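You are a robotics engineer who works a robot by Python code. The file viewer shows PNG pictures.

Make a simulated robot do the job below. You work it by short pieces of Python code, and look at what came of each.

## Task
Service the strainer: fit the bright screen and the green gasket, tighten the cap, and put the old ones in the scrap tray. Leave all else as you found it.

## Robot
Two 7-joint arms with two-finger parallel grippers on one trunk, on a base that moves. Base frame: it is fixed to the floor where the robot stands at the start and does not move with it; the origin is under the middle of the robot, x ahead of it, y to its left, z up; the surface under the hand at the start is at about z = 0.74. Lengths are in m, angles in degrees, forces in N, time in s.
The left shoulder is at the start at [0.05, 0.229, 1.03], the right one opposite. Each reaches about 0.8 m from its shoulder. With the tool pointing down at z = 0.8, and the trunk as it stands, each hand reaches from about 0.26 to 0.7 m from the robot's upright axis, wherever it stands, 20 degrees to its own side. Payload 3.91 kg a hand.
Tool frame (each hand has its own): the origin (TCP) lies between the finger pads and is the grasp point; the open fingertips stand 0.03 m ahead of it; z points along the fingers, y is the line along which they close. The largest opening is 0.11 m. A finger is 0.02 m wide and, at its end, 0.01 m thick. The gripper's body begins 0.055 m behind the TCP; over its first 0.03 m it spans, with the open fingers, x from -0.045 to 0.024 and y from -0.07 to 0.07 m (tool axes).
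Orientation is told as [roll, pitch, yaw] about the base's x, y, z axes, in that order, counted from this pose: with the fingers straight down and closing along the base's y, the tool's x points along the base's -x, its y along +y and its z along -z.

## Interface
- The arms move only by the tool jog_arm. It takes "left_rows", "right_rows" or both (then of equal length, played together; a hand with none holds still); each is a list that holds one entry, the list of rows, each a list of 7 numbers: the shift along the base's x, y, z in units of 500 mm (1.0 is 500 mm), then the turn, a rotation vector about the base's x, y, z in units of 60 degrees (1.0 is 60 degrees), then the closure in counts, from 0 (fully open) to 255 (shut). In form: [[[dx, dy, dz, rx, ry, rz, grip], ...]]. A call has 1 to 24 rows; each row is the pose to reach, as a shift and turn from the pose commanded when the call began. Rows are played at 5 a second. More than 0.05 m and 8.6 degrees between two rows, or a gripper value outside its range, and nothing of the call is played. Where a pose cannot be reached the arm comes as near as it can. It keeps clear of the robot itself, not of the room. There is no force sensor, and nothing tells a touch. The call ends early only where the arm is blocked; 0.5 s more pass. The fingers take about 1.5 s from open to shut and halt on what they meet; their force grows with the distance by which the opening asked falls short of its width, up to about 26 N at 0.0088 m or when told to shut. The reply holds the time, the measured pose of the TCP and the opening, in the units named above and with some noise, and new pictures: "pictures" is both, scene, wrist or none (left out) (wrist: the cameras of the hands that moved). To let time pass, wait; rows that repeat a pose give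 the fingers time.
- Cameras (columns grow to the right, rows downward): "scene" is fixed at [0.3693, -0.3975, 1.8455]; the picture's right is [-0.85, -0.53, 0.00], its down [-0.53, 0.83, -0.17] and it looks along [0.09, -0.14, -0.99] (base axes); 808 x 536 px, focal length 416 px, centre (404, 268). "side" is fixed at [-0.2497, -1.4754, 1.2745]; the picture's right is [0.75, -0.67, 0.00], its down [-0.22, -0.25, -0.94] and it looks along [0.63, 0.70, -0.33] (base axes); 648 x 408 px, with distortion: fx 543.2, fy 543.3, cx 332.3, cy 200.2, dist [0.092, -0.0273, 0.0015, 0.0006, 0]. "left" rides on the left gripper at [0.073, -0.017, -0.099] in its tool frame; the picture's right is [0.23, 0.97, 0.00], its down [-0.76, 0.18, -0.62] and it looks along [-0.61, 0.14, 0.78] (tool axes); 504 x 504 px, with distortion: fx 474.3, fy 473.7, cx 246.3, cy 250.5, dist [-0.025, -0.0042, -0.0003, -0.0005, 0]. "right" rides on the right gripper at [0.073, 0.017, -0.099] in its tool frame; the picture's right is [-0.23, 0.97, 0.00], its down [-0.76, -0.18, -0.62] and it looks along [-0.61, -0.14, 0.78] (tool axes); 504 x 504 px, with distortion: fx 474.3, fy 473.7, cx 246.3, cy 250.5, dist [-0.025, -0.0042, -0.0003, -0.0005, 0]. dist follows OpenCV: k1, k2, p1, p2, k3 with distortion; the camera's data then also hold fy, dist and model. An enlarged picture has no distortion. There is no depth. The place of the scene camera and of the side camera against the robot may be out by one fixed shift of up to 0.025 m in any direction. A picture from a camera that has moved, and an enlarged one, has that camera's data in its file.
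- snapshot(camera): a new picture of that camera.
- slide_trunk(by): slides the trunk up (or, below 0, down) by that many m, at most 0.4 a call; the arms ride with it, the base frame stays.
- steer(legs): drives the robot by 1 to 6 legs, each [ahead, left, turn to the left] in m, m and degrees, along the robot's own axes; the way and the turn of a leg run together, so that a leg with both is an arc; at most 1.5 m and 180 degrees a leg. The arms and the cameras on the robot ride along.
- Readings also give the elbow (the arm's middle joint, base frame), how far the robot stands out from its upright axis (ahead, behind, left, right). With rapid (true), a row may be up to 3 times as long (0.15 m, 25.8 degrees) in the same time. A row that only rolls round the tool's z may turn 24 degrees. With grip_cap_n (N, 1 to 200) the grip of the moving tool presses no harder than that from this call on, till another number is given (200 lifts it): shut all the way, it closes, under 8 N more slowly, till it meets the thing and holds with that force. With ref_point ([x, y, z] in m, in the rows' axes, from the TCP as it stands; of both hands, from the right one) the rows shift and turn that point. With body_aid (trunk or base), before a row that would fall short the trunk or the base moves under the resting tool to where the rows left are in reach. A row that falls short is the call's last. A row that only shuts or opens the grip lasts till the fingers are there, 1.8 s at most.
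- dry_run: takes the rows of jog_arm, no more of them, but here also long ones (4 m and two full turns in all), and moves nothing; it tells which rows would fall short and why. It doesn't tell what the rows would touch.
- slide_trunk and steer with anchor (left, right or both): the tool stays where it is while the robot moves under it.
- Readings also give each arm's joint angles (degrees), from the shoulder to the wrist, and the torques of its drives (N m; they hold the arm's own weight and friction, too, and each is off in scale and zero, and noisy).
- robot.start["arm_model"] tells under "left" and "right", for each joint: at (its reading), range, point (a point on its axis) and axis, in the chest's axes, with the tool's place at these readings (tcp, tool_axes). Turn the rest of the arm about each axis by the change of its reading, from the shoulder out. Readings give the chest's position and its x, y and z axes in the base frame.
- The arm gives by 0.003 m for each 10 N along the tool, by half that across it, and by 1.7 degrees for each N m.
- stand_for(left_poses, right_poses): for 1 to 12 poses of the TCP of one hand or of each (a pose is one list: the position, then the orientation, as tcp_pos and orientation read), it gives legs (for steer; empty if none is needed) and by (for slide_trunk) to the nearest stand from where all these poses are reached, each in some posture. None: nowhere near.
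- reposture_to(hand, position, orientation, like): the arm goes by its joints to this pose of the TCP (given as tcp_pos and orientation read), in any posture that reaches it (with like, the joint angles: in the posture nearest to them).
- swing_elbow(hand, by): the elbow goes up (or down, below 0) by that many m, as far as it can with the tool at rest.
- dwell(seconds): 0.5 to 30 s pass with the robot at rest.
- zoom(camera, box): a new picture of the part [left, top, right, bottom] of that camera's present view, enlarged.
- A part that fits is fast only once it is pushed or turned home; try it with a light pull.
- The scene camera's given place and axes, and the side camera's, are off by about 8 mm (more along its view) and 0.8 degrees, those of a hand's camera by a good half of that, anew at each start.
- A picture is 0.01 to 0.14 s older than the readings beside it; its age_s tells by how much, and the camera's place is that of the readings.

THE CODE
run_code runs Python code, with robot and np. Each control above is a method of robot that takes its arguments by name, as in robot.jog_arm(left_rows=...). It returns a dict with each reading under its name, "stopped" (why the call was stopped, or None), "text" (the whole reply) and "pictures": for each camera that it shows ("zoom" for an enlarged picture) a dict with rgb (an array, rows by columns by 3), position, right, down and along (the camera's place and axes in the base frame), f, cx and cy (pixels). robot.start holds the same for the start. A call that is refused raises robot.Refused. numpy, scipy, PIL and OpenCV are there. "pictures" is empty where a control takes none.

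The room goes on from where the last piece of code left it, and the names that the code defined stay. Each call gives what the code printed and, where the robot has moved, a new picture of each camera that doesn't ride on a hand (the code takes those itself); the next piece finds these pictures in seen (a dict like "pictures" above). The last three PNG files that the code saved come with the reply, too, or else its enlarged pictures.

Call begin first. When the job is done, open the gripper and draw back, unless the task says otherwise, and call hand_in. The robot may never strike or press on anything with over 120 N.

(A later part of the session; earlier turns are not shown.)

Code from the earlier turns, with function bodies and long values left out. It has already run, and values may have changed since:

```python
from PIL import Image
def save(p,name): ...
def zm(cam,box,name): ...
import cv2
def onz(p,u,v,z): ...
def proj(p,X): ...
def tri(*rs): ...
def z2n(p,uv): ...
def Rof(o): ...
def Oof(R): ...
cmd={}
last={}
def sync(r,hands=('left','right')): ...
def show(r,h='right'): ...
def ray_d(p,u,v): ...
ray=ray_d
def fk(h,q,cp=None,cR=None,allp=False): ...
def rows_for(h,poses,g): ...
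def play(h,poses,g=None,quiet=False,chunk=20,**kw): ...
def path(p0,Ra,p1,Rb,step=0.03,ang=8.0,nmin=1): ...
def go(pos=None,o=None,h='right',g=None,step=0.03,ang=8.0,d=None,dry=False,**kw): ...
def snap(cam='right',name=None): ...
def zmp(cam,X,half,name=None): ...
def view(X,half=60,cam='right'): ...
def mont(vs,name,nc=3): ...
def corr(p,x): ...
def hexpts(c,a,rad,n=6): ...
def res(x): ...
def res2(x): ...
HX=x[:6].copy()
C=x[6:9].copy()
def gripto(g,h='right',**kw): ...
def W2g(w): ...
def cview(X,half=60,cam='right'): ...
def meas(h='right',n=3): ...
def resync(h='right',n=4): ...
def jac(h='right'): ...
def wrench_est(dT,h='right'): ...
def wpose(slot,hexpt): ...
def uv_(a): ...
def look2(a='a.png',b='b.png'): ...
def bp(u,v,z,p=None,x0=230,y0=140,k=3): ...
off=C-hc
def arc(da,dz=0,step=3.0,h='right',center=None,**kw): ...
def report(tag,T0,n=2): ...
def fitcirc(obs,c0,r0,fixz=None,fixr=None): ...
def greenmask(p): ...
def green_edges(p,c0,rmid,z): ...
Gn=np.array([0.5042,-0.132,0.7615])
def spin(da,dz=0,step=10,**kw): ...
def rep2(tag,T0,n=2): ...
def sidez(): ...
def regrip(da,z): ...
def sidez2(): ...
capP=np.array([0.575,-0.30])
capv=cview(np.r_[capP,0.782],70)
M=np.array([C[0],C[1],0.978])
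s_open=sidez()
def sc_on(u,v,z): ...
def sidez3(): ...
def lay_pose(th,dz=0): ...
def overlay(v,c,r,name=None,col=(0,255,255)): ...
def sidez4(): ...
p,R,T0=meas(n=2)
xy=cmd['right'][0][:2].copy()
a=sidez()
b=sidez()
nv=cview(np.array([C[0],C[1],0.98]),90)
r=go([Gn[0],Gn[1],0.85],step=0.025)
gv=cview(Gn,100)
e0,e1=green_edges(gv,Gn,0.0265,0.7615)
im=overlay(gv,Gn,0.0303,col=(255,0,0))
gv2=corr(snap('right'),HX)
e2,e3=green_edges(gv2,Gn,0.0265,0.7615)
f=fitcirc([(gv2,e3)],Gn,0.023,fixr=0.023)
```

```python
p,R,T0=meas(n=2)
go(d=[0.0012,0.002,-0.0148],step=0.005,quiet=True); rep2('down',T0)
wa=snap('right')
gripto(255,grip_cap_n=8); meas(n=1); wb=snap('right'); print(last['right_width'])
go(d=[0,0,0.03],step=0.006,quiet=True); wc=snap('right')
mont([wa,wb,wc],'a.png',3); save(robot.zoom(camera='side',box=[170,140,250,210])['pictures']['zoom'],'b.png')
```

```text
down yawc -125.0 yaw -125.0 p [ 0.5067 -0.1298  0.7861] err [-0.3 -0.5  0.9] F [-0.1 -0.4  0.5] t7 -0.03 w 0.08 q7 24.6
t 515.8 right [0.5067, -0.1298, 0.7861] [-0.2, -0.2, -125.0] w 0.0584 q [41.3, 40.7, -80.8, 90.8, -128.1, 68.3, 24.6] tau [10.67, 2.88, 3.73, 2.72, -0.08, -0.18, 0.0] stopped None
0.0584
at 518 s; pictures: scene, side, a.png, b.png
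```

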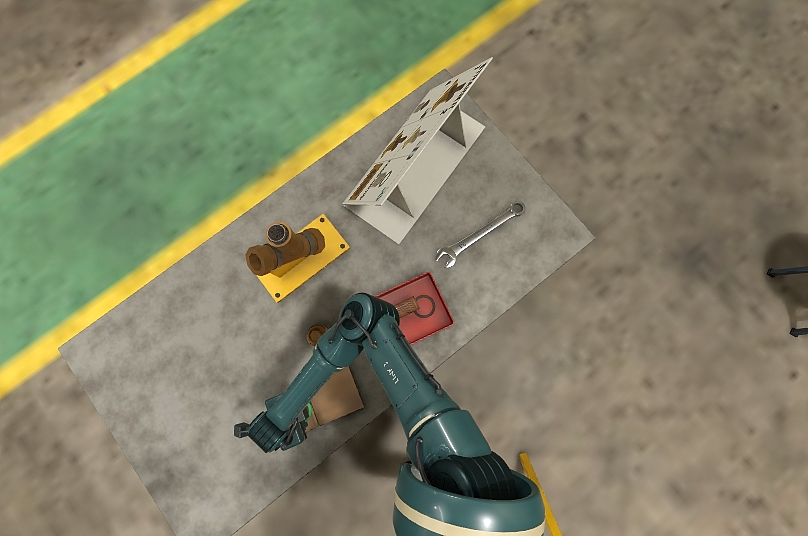

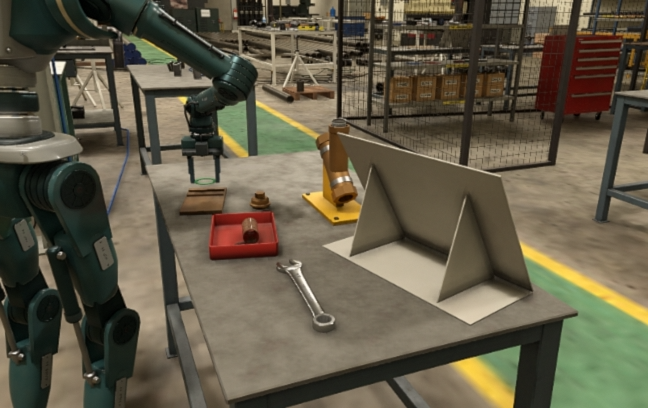

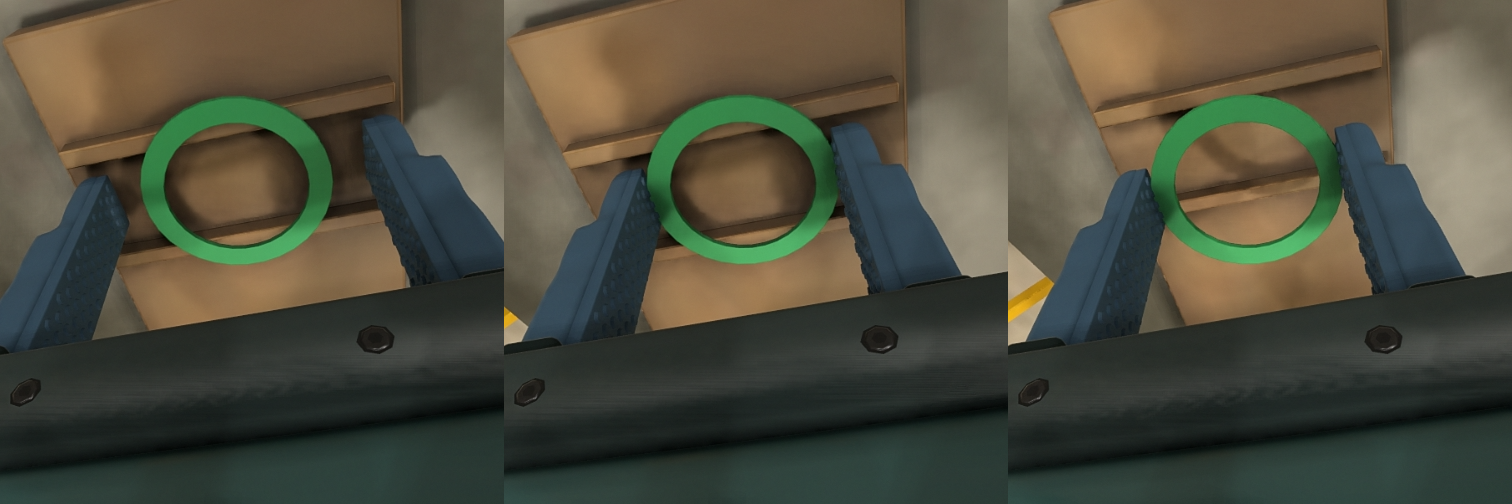

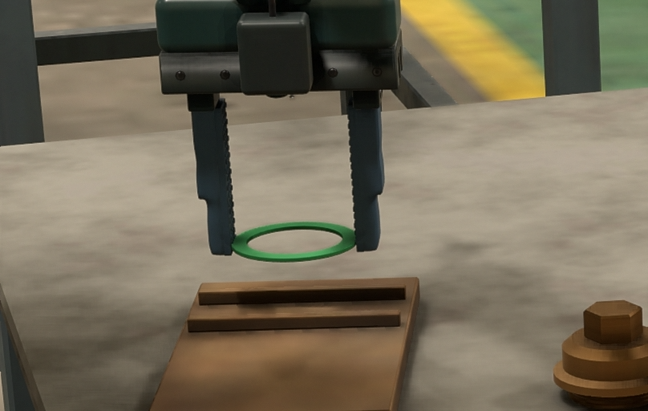

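```python
go([0.51,-0.16,0.95],step=0.025,quiet=True)
go([0.60,-0.30,1.06],step=0.025,quiet=True)
go([C[0],C[1],1.06],step=0.02,quiet=True); print(resync())
go([C[0],C[1],1.022],-134,step=0.008,quiet=True); p,R,T0=meas(n=2); print(p,Oof(R))
a=sidez(); wa=cview(np.array([C[0],C[1],0.99]),115)
go(None,-44,ang=8,quiet=True); p,R,_=meas(n=2); print(p,Oof(R)); b=sidez(); wb=cview(np.array([C[0],C[1],0.99]),115)
mont([a,b],'a.png',2); mont([wa,wb],'b.png',2)
for w in (wa,wb):
    e2,e3=green_edges(w,np.array([C[0],C[1],0.9975]),0.0265,0.9975)
    f=fitcirc([(w,e3)],np.array([C[0],C[1],0.9975]),0.023,fixr=0.023); print(f, w['R'].T@(f[0][:3]-w['tcp']))
```

```text
(array([ 0.7256, -0.4577,  1.0596]), array([  -0.2,   -0.1, -124.9]))
[ 0.7269 -0.4561  1.0213] [  -0.1    0.2 -134. ]
[ 0.7272 -0.4563  1.0215] [  0.2   0.1 -44.2]
(array([ 0.7277, -0.4561,  1.001 ,  0.023 ]), np.float64(0.6665623316648348)) [0.0005 0.0005 0.0204]
(array([ 0.7267, -0.4568,  1.0003,  0.023 ]), np.float64(0.2989841560263756)) [ 0.     -0.0008  0.0212]
at 532 s; pictures: scene, side, a.png, b.png
```

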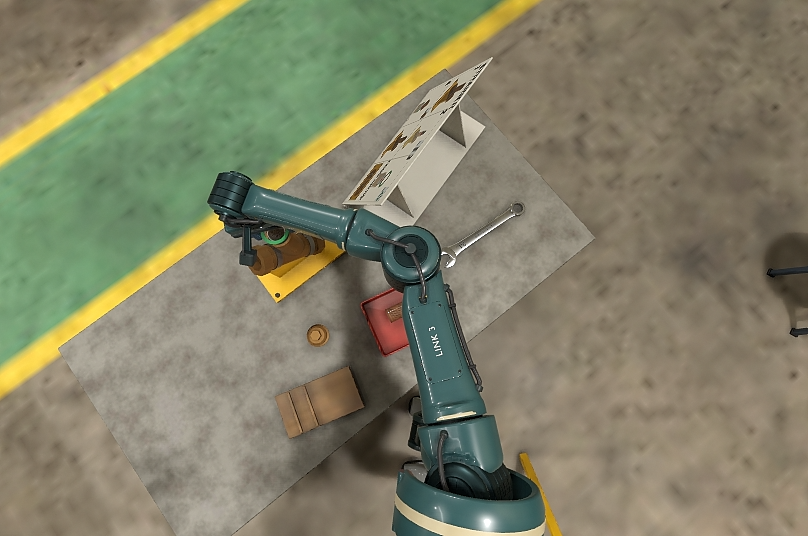

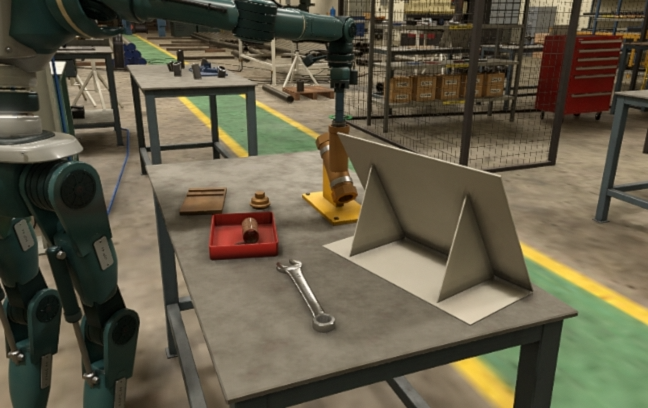

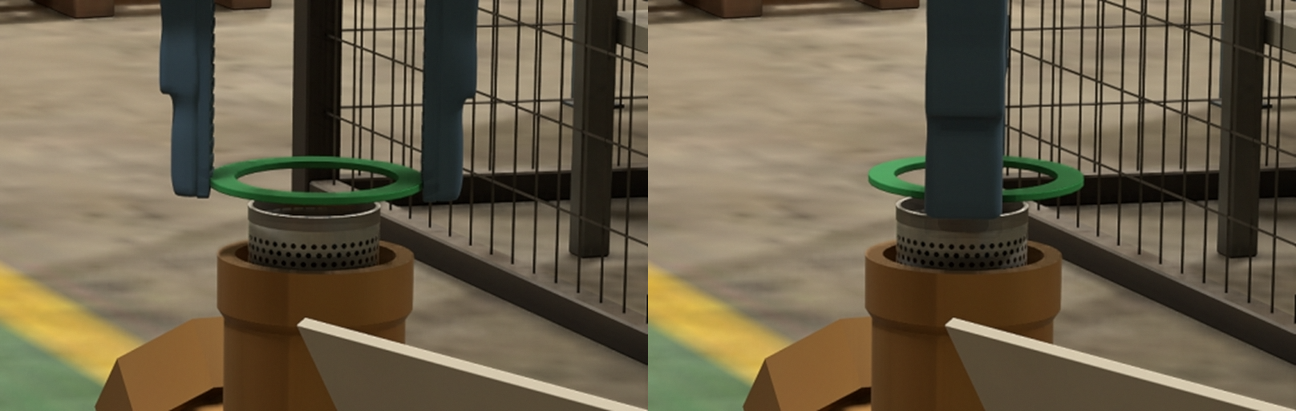

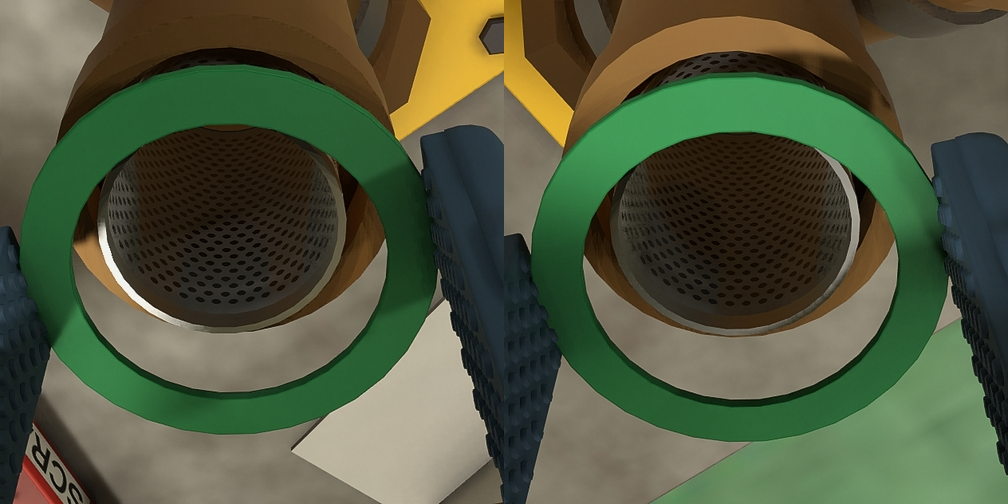

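```python
go(d=[-0.0031,0.0015,0],quiet=True); p,R,T0=meas(n=2); print(p); a=sidez()
go(d=[0,0,-0.018],step=0.003,quiet=True); p,F,T=rep2('low',T0); b=sidez()
wa=cview(np.array([C[0],C[1],0.977]),115)
sc=robot.zoom(camera='scene',box=[247,213,313,257])['pictures']['zoom']
mont([a,b],'a.png',2); save(wa,'b.png'); save(sc,'c.png')
```

```text
[ 0.7243 -0.4575  1.0234]
low yawc -44.0 yaw -44.3 p [ 0.7232 -0.4552  1.0035] err [ 0.2  0.3 -0.5] F [-4.8 -0.8  0.9] t7 -0.01 w 0.0584 q7 -120.9
at 537 s; pictures: scene, side, a.png, b.png, c.png
```

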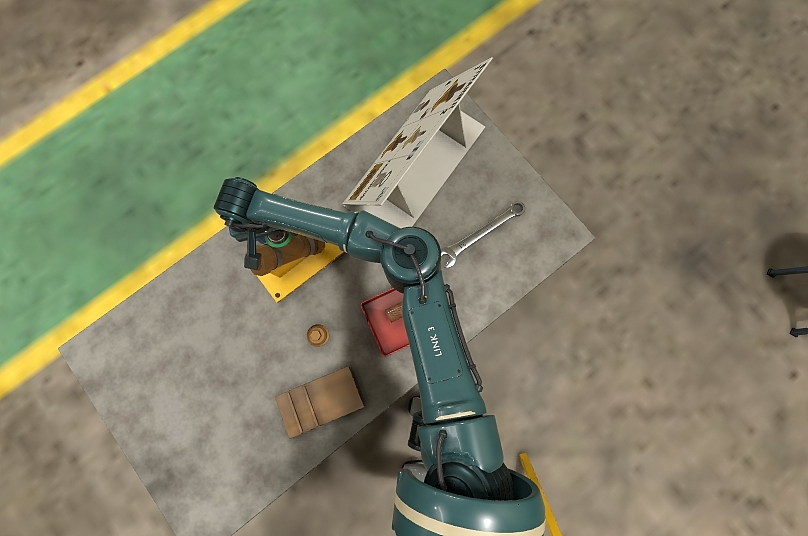

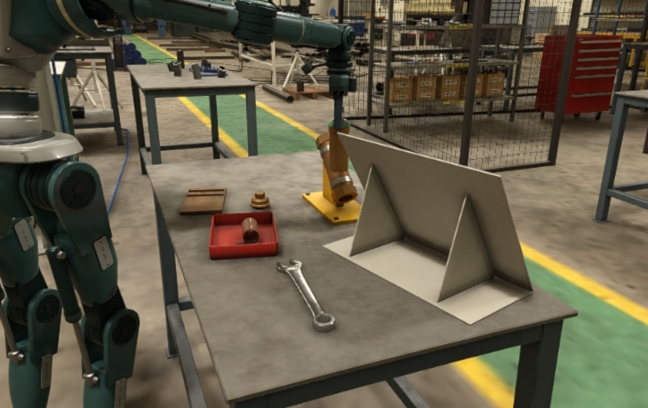

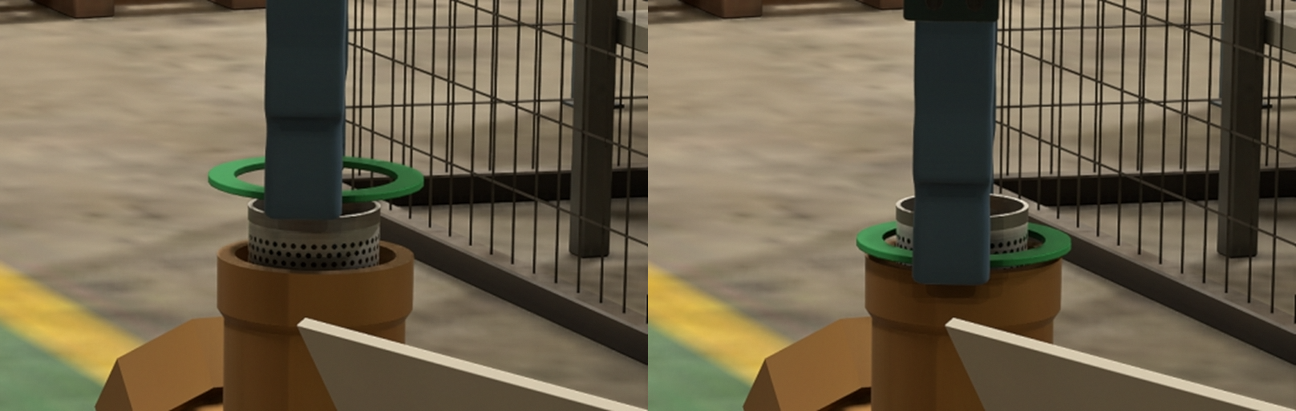

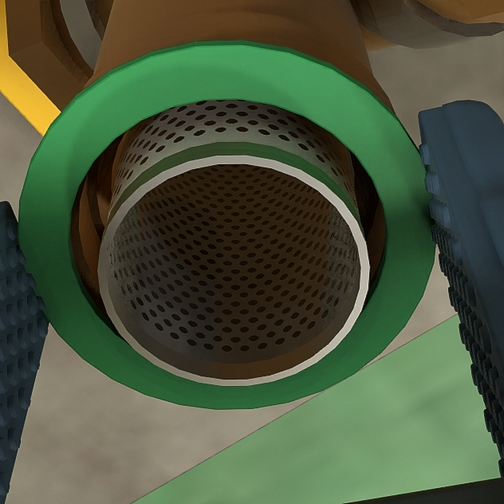

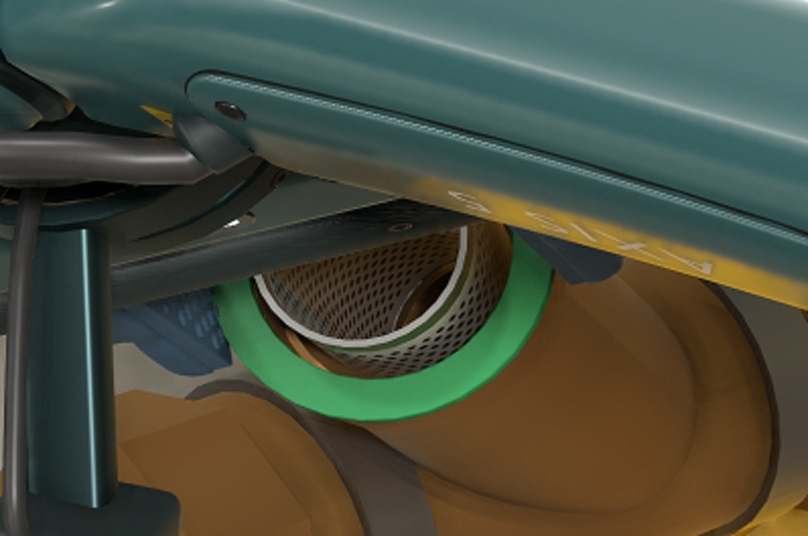

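```python
go(d=0.0008*uv_(46)+[0,0,-0.002],quiet=True); p,F,T=rep2('low',T0); a=sidez()
go(d=[0,0,-0.0012],quiet=True); p,F,T=rep2('low',T0); b=sidez(); wa=cview(np.array([C[0],C[1],0.977]),115)
mont([a,b],'a.png',2); save(wa,'b.png')
```

```text
low yawc -44.0 yaw -44.2 p [ 0.7242 -0.4547  1.0025] err [0.6 0.3 0.5] F [-6.8 -0.8  0.7] t7 -0.02 w 0.0584 q7 -121.0
low yawc -44.0 yaw -44.2 p [ 0.7241 -0.4548  1.0019] err [0.6 0.1 1.1] F [-3.8  0.4 -0.9] t7 0.01 w 0.0584 q7 -121.0
at 540 s; pictures: scene, side, a.png, b.png
```

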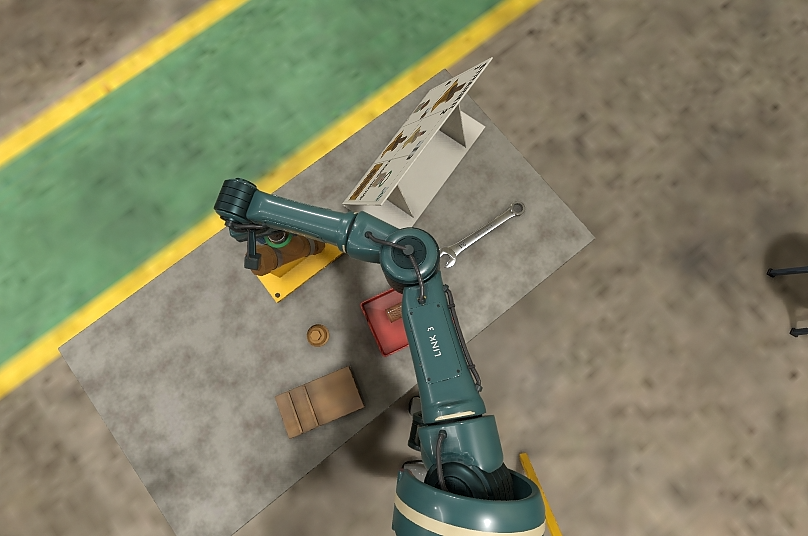

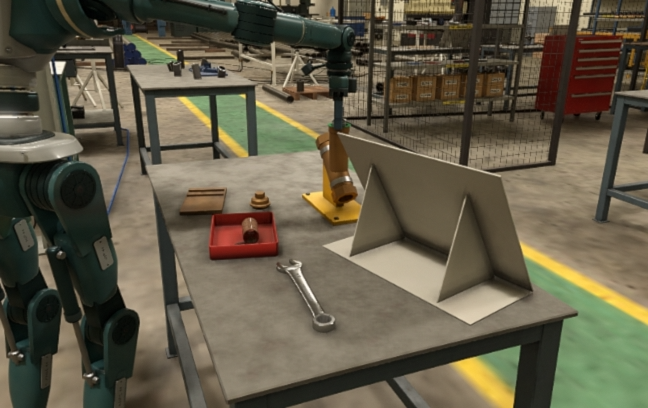

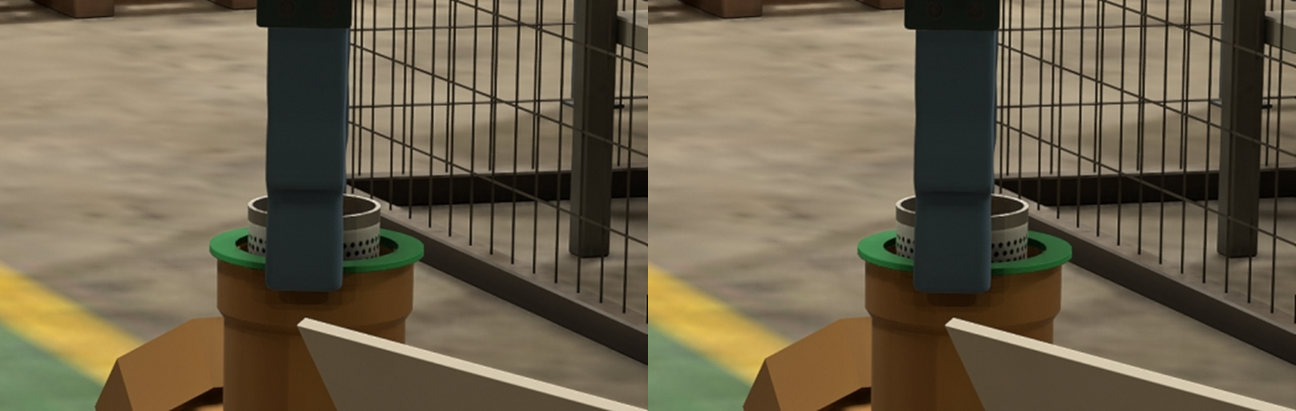

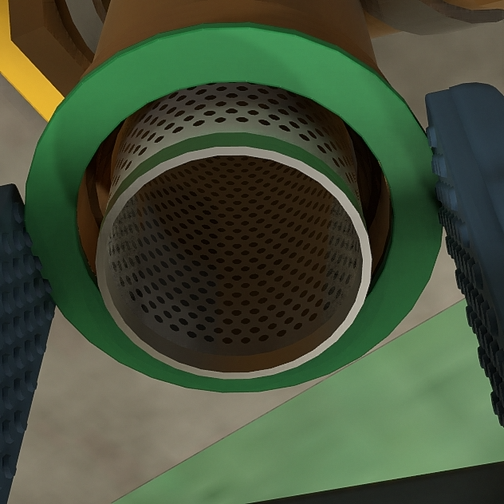

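```python
gripto(W2g(0.078),quiet=True)
go(d=[0,0,0.07],step=0.01,quiet=True); meas(n=1)
a=sidez(); g1=cview(M,90)
go(None,-134,ang=15,quiet=True); meas(n=1); g2=cview(M,90)
go(None,-224,ang=15,quiet=True); meas(n=1); g3=cview(M,90)
obs=[];obs2=[]
for w in (g1,g2,g3):
    e2,e3=green_edges(w,np.array([C[0],C[1],0.977]),0.0265,0.977)
    e2=np.array([q for q in e2 if abs(np.linalg.norm((onz(w,*q,0.977)-C)[:2])-0.0302)<0.002]); obs.append((w,e2))
print(fitcirc(obs,M,0.03))
mont([g1,g2,g3],'a.png',3); save(a,'b.png')
```

```text
(array([ 0.7266, -0.4568,  0.9755,  0.0309]), np.float64(0.41367371113592777))
at 547 s; pictures: scene, side, a.png, b.png
```

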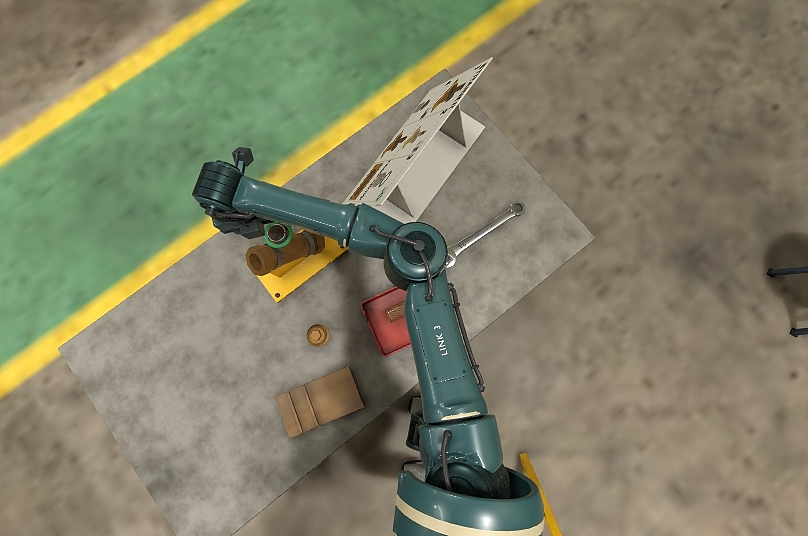

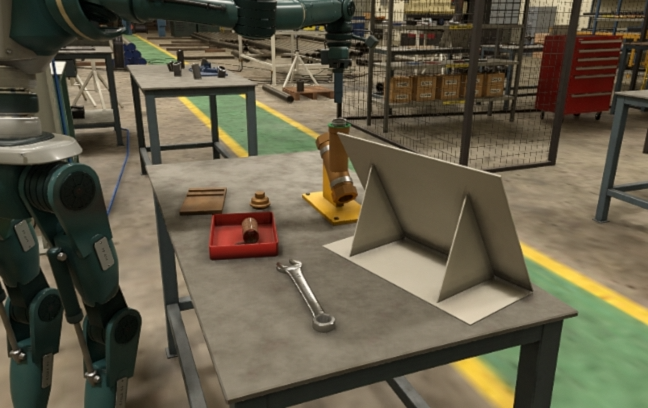

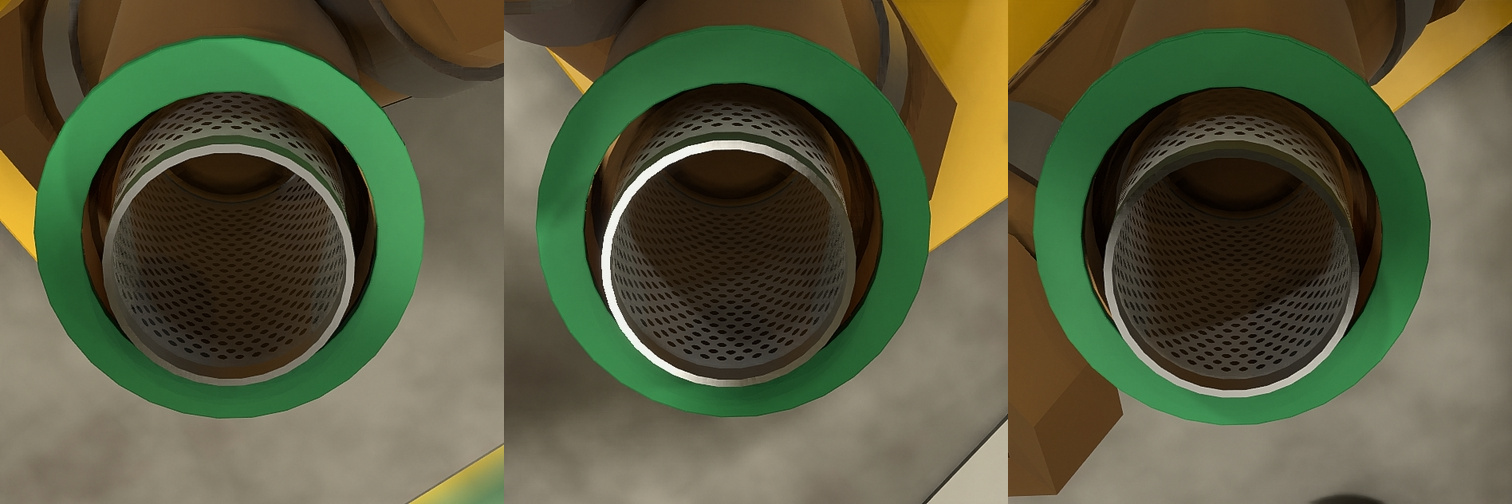

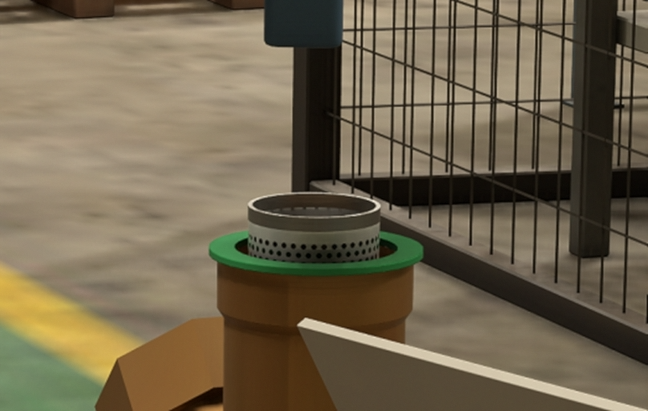

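```python
go(None,-130,ang=15,quiet=True)
go([0.62,-0.35,1.07],-80,quiet=True)
go([0.575,-0.30,1.0],-29,quiet=True)
gripto(W2g(0.05),quiet=True)
go([0.574,-0.301,0.85],step=0.025); print(resync())
K=np.array([0.574,-0.301,0.783])
kv=cview(K,70)
Pk=np.array([onz(capv,*uv,0.783) for uv in [(204,122),(313,154),(332,257),(251,327),(146,297),(120,196)]]); K0=Pk.mean(0); print(K0,np.linalg.norm(Pk-K0,axis=1),np.degrees(np.arctan2((Pk-K0)[:,1],(Pk-K0)[:,0]))%60)
im=kv['rgb'].copy()
for X in Pk:
    u,v=proj(kv,X); cv2.circle(im,(int(round(u)),int(round(v))),2,(0,255,255),-1)
Image.fromarray(im).save('a.png')
```

```text
t 556.4 right [0.5748, -0.3019, 0.8497] [-0.2, 0.1, -28.9] w 0.0504 q [42.4, 68.0, -76.0, 96.9, -112.1, 62.6, -93.8] tau [8.94, 7.55, 4.42, 1.92, -0.09, -0.11, 0.04] stopped None
(array([ 0.575 , -0.302 ,  0.8501]), array([ -0.2,   0.1, -28.9]))
[ 0.5769 -0.3023  0.783 ] [0.0126 0.0132 0.013  0.0129 0.0132 0.0131] [29.4444 28.9653 31.4172 30.0388 28.5536 30.7599]
at 558 s; pictures: scene, side, a.png
```

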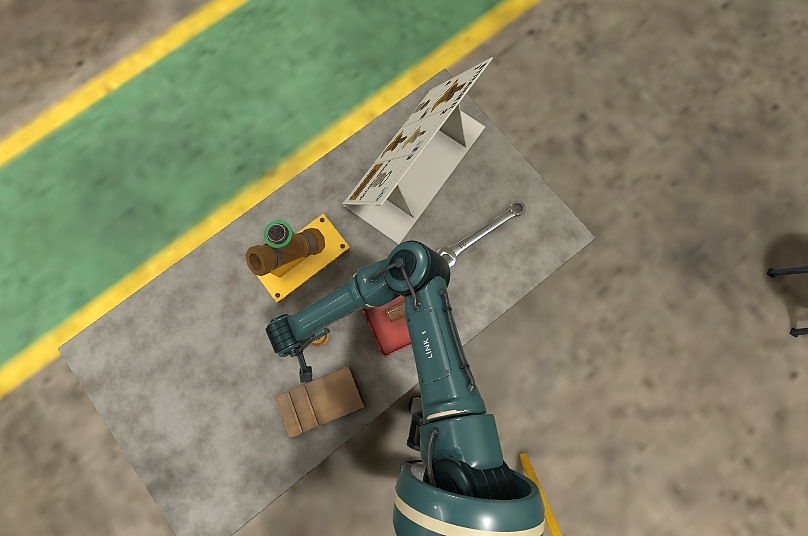

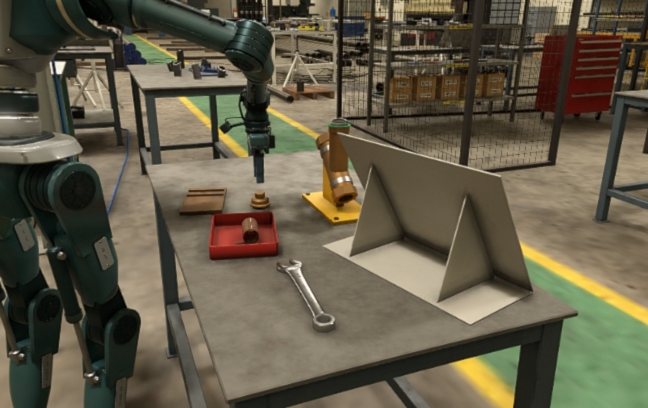

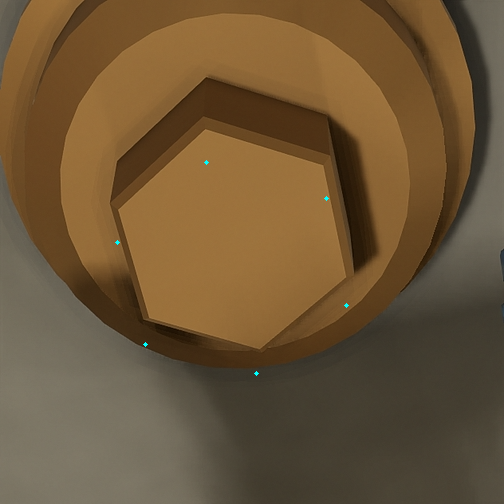

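```python
ca=np.mean([(204,122),(313,154),(332,257),(251,327),(146,297),(120,196)],0); cb=np.mean([(205,130),(323,165),(346,277),(260,348),(148,317),(119,209)],0)
K,e=tri(ray(capv,*ca),ray(kv,*cb)); print(K,e)
go([K[0],K[1],0.815],-30,step=0.012,quiet=True); p,R,T0=meas(n=2); print(p)
a=zmp('side',np.r_[capP-off[:2],0.80],30)
go([K[0],K[1],0.801],step=0.005,quiet=True); rep2('down',T0)
b=zmp('side',np.r_[capP-off[:2],0.80],30); mont([a,b],'a.png',2); snap('right','b.png');
```

```text
[ 0.5757 -0.3012  0.7783] [0.0, 0.0]
[ 0.5742 -0.3002  0.8143]
down yawc -30.0 yaw -30.0 p [ 0.5742 -0.3     0.801 ] err [-1.6  1.2 -0. ] F [ 0.2  0.2 -0.7] t7 -0.01 w 0.0504 q7 -93.9
at 562 s; pictures: scene, side, a.png, b.png
```

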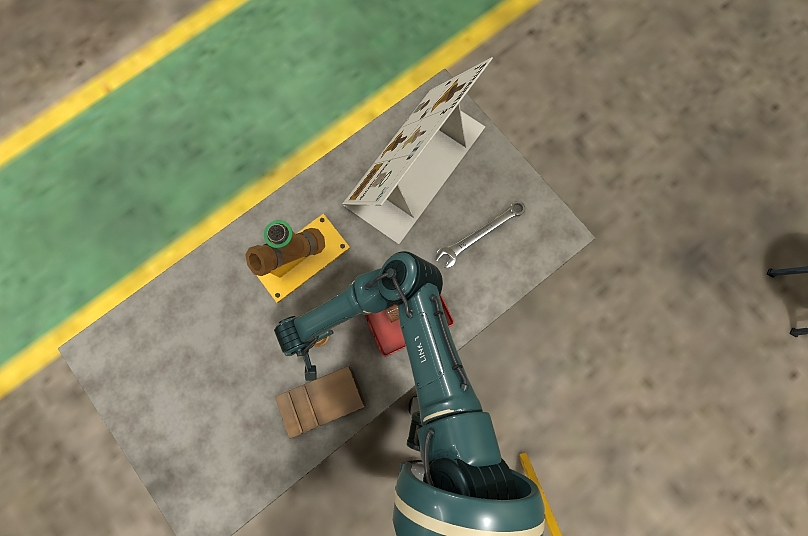

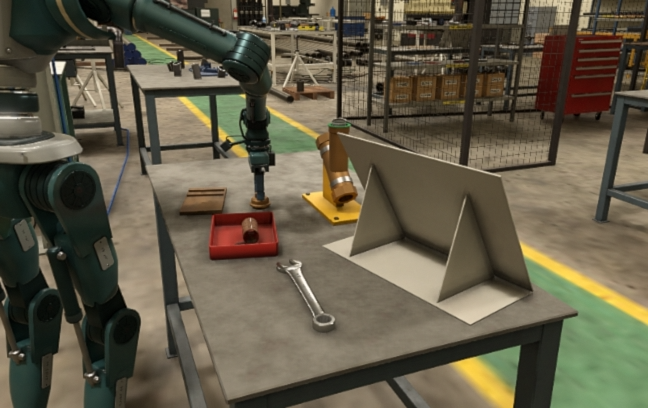

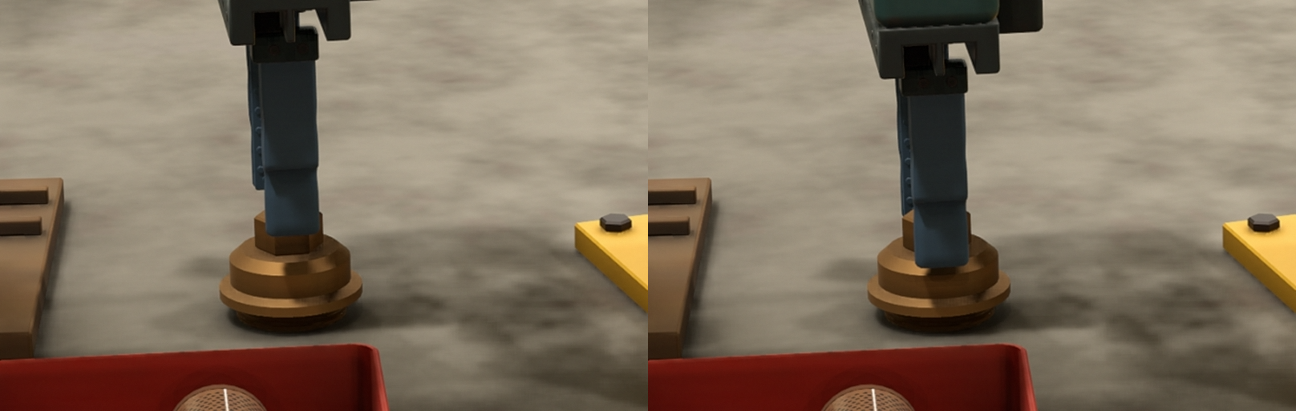

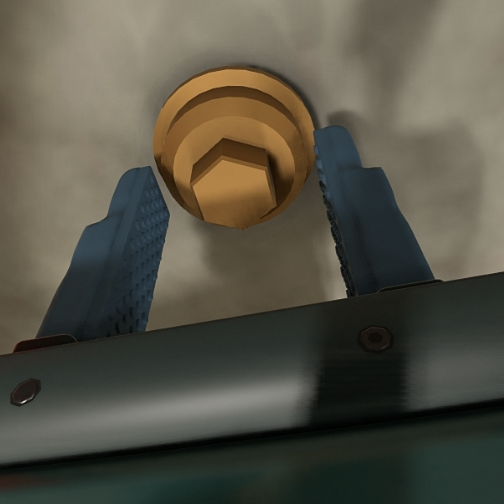

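```python
go(d=0.0013*uv_(-30)-0.0006*uv_(60)+[0,0,-0.0003],quiet=True)
gripto(255,grip_cap_n=200); pK,RK,_=meas(n=2); print(pK); wa=snap('right')
go(d=[0,0,0.04],step=0.008,quiet=True); wb=snap('right')
mont([wa,wb],'a.png',2)
go([0.58,-0.30,0.98],step=0.025,quiet=True)
go([0.62,-0.34,1.08],step=0.025,quiet=True)
go([C[0],C[1],1.08],step=0.02,quiet=True); print(resync())
go([C[0],C[1],1.06],-44,step=0.008,quiet=True); p,R,T0=meas(n=2); print(p,Oof(R)); a=sidez2()
go(None,-134,ang=10,quiet=True); p,R,_=meas(n=2); print(p,Oof(R)); b=sidez2()
go(None,-224,ang=10,quiet=True); p,R,_=meas(n=2); print(p,Oof(R)); c=sidez2()
mont([a,b,c],'b.png',3)
```

```text
t 563.8 right [0.5742, -0.3011, 0.8004] [0.2, 0.0, -29.9] w 0.0238 q [38.9, 62.9, -77.4, 88.9, -114.4, 56.8, -94.1] tau [9.29, 7.19, 3.95, 1.71, -0.01, -0.17, 0.03] stopped None
[ 0.5742 -0.3011  0.8004]
(array([ 0.7254, -0.4555,  1.0798]), array([  0.175,  -0.1  , -29.95 ]))
[ 0.7256 -0.4565  1.0615] [  0.1   0.  -43.9]
[ 0.7267 -0.4576  1.0604] [  -0.2     0.   -134.15]
[ 0.7273 -0.4573  1.0609] [  0.1   0.2 135.7]
at 582 s; pictures: scene, side, a.png, b.png
```

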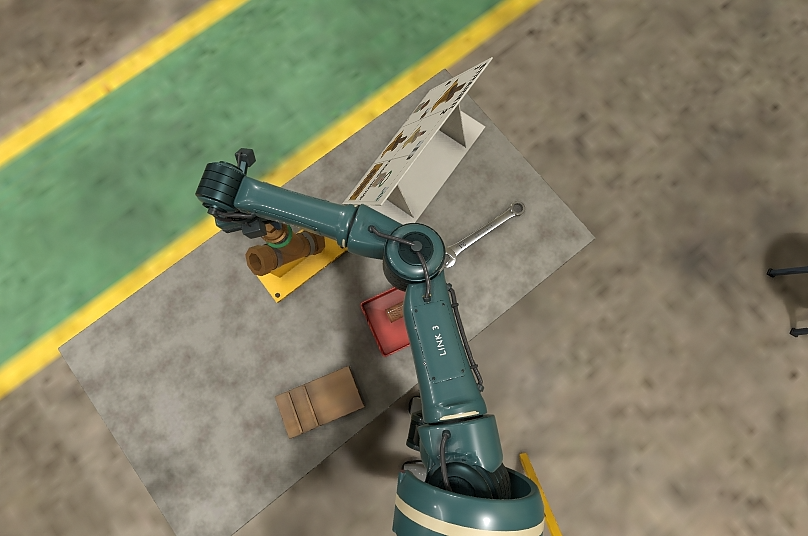

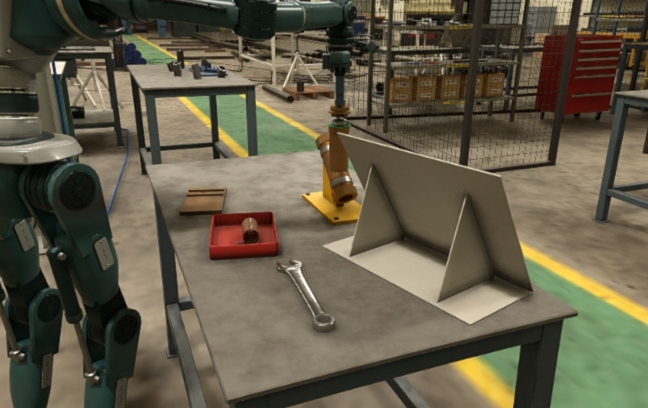

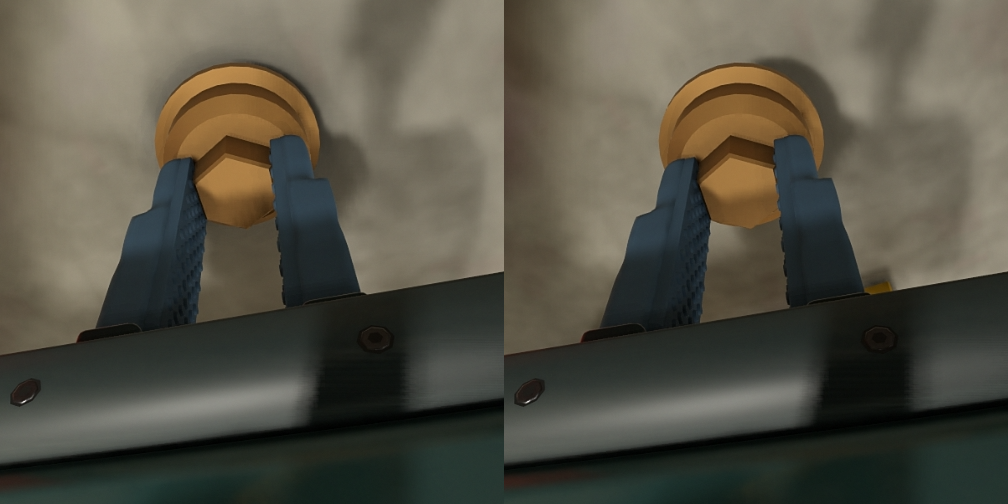

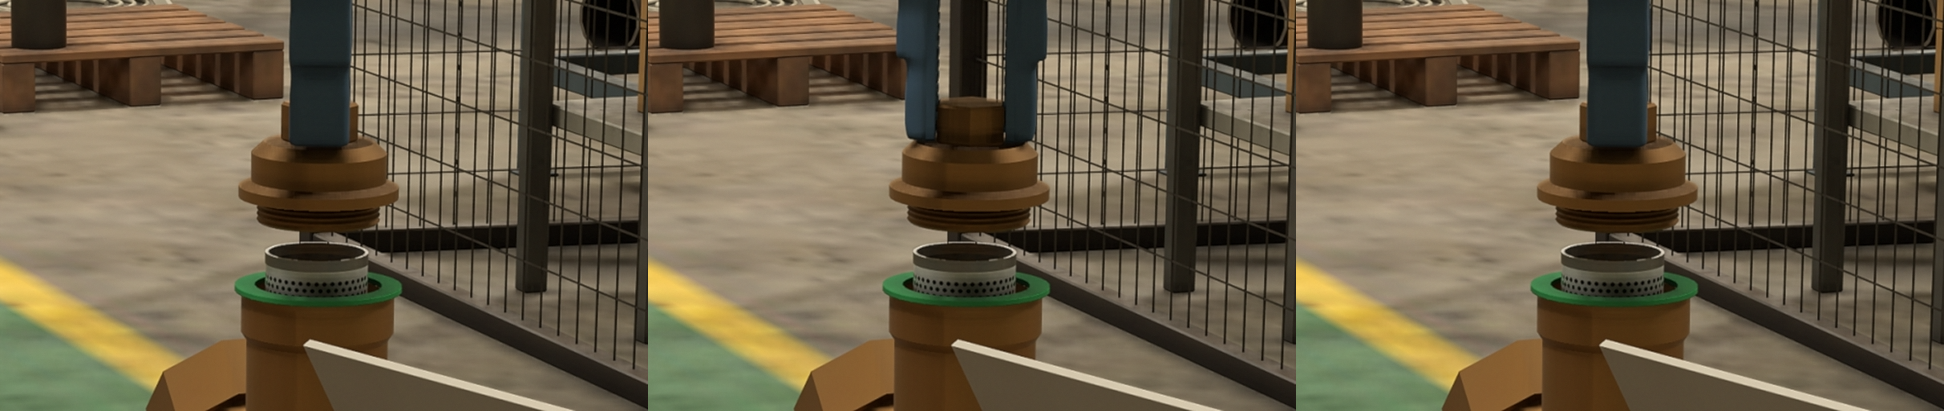

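```python
go(None,-134,ang=12,quiet=True); go(None,-44,ang=12,quiet=True)
go([C[0],C[1],1.052],step=0.004,quiet=True); p,R,T0=meas(n=2); print(p)
def sidez5(): return robot.zoom(camera='side',box=[312,103,368,138])['pictures']['zoom']
a=sidez5(); wa=cview(np.array([C[0],C[1],0.985]),110)
go([C[0],C[1],1.041],step=0.002,quiet=True); rep2('low',T0)
b=sidez5(); wb=cview(np.array([C[0],C[1],0.985]),110)
mont([a,b],'a.png',2); mont([wa,wb],'b.png',2)
save(robot.zoom(camera='scene',box=[247,213,313,257])['pictures']['zoom'],'c.png')
```

```text
[ 0.7268 -0.4569  1.0527]
low yawc -44.0 yaw -44.2 p [ 0.7268 -0.4596  1.0415] err [ 0.7 -2.5  0.5] F [-2.2 -0.1 -0.6] t7 0.00 w 0.0235 q7 -121.1
at 591 s; pictures: scene, side, a.png, b.png, c.png
```

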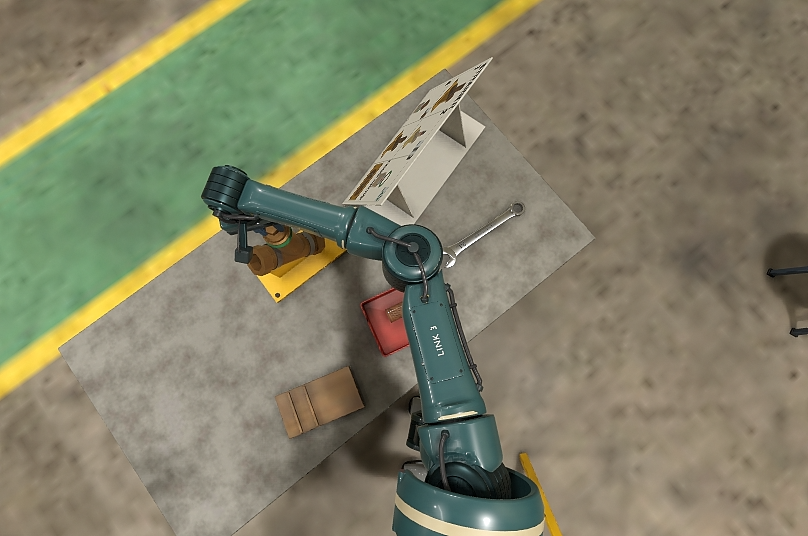

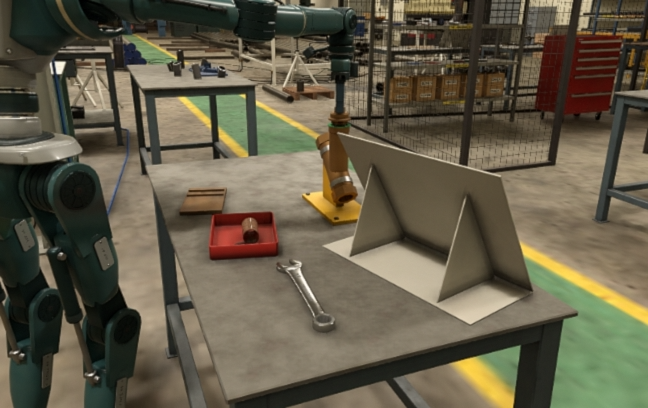

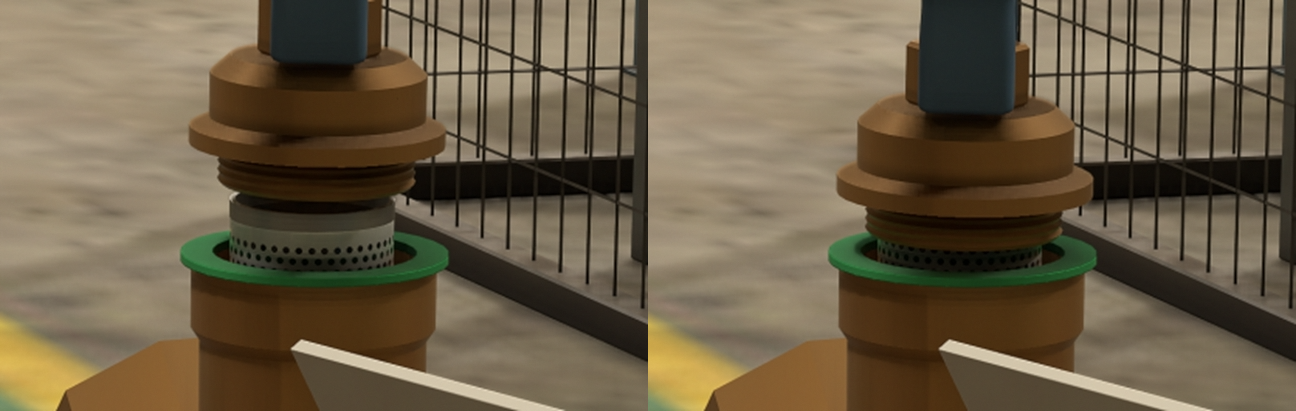

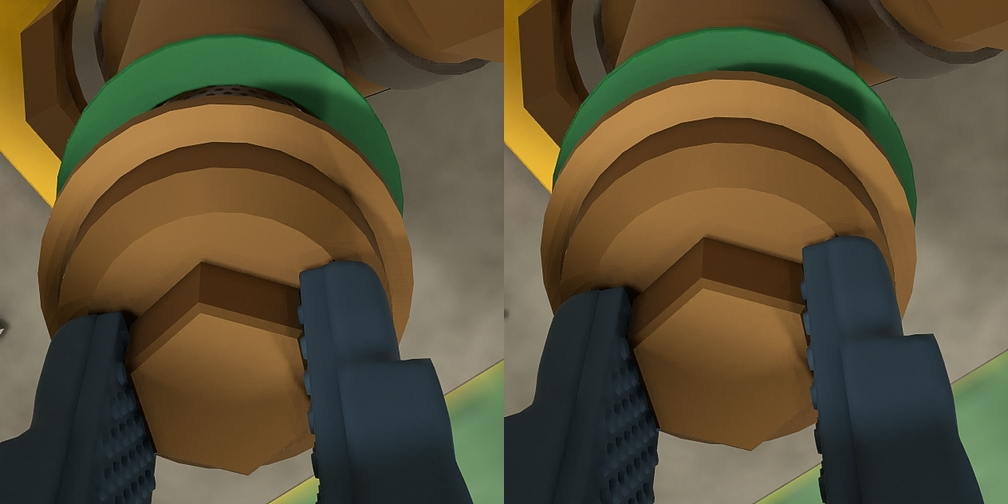

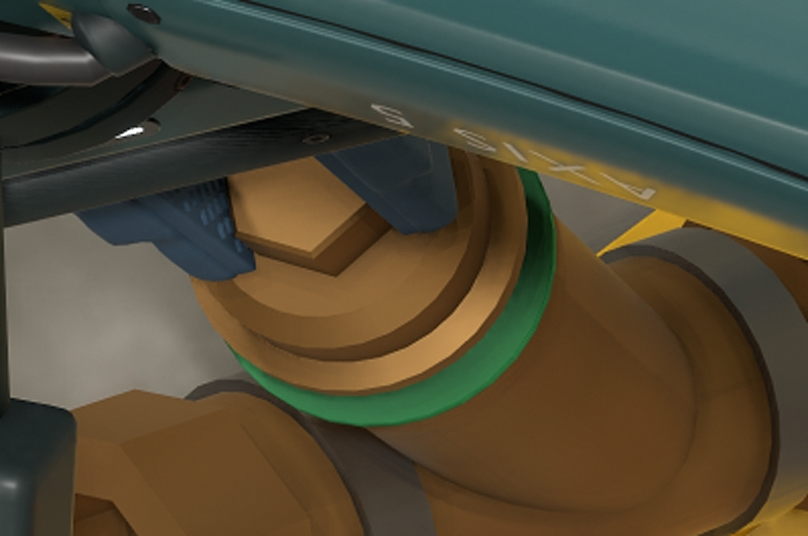

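```python
go(d=[0,0.0009,0],o=-12,ang=6,quiet=True); p,R,T0=meas(n=3); print(p, last['right_joint angles'])
xy=cmd['right'][0][:2].copy(); ims=[sidez5()]
for z in (1.038,1.036,1.0345,1.033,1.0315):
    go([xy[0],xy[1],z],step=0.002,quiet=True); p,F,T=rep2(z,T0,3); ims.append(sidez5())
    if F[2]<-4: break
mont(ims,'a.png',3)
```

```text
[ 0.7265 -0.4574  1.0409] [63.7, 72.0, -62.1, 63.6, -98.2, 89.4, -152.6]
1.038 yawc -12.0 yaw -12.4 p [ 0.7262 -0.4568  1.0376] err [ 0.1 -0.6 -0.4] F [ 0.3  0.1 -0. ] t7 0.01 w 0.0235 q7 -152.6
1.036 yawc -12.0 yaw -12.4 p [ 0.7273 -0.458   1.0357] err [ 1.2 -1.9 -0.3] F [ 0.5 -0.2  0.1] t7 -0.04 w 0.0235 q7 -152.7
1.0345 yawc -12.0 yaw -12.5 p [ 0.7266 -0.4568  1.0343] err [ 0.5 -0.7 -0.2] F [-1.9  2.1  0.7] t7 -0.03 w 0.0233 q7 -152.4
1.033 yawc -12.0 yaw -12.5 p [ 0.7266 -0.4569  1.0343] err [ 0.5 -0.8  1.3] F [-1.5  0.3 -4.6] t7 -0.02 w 0.0233 q7 -152.6
at 602 s; pictures: scene, side, a.png
```

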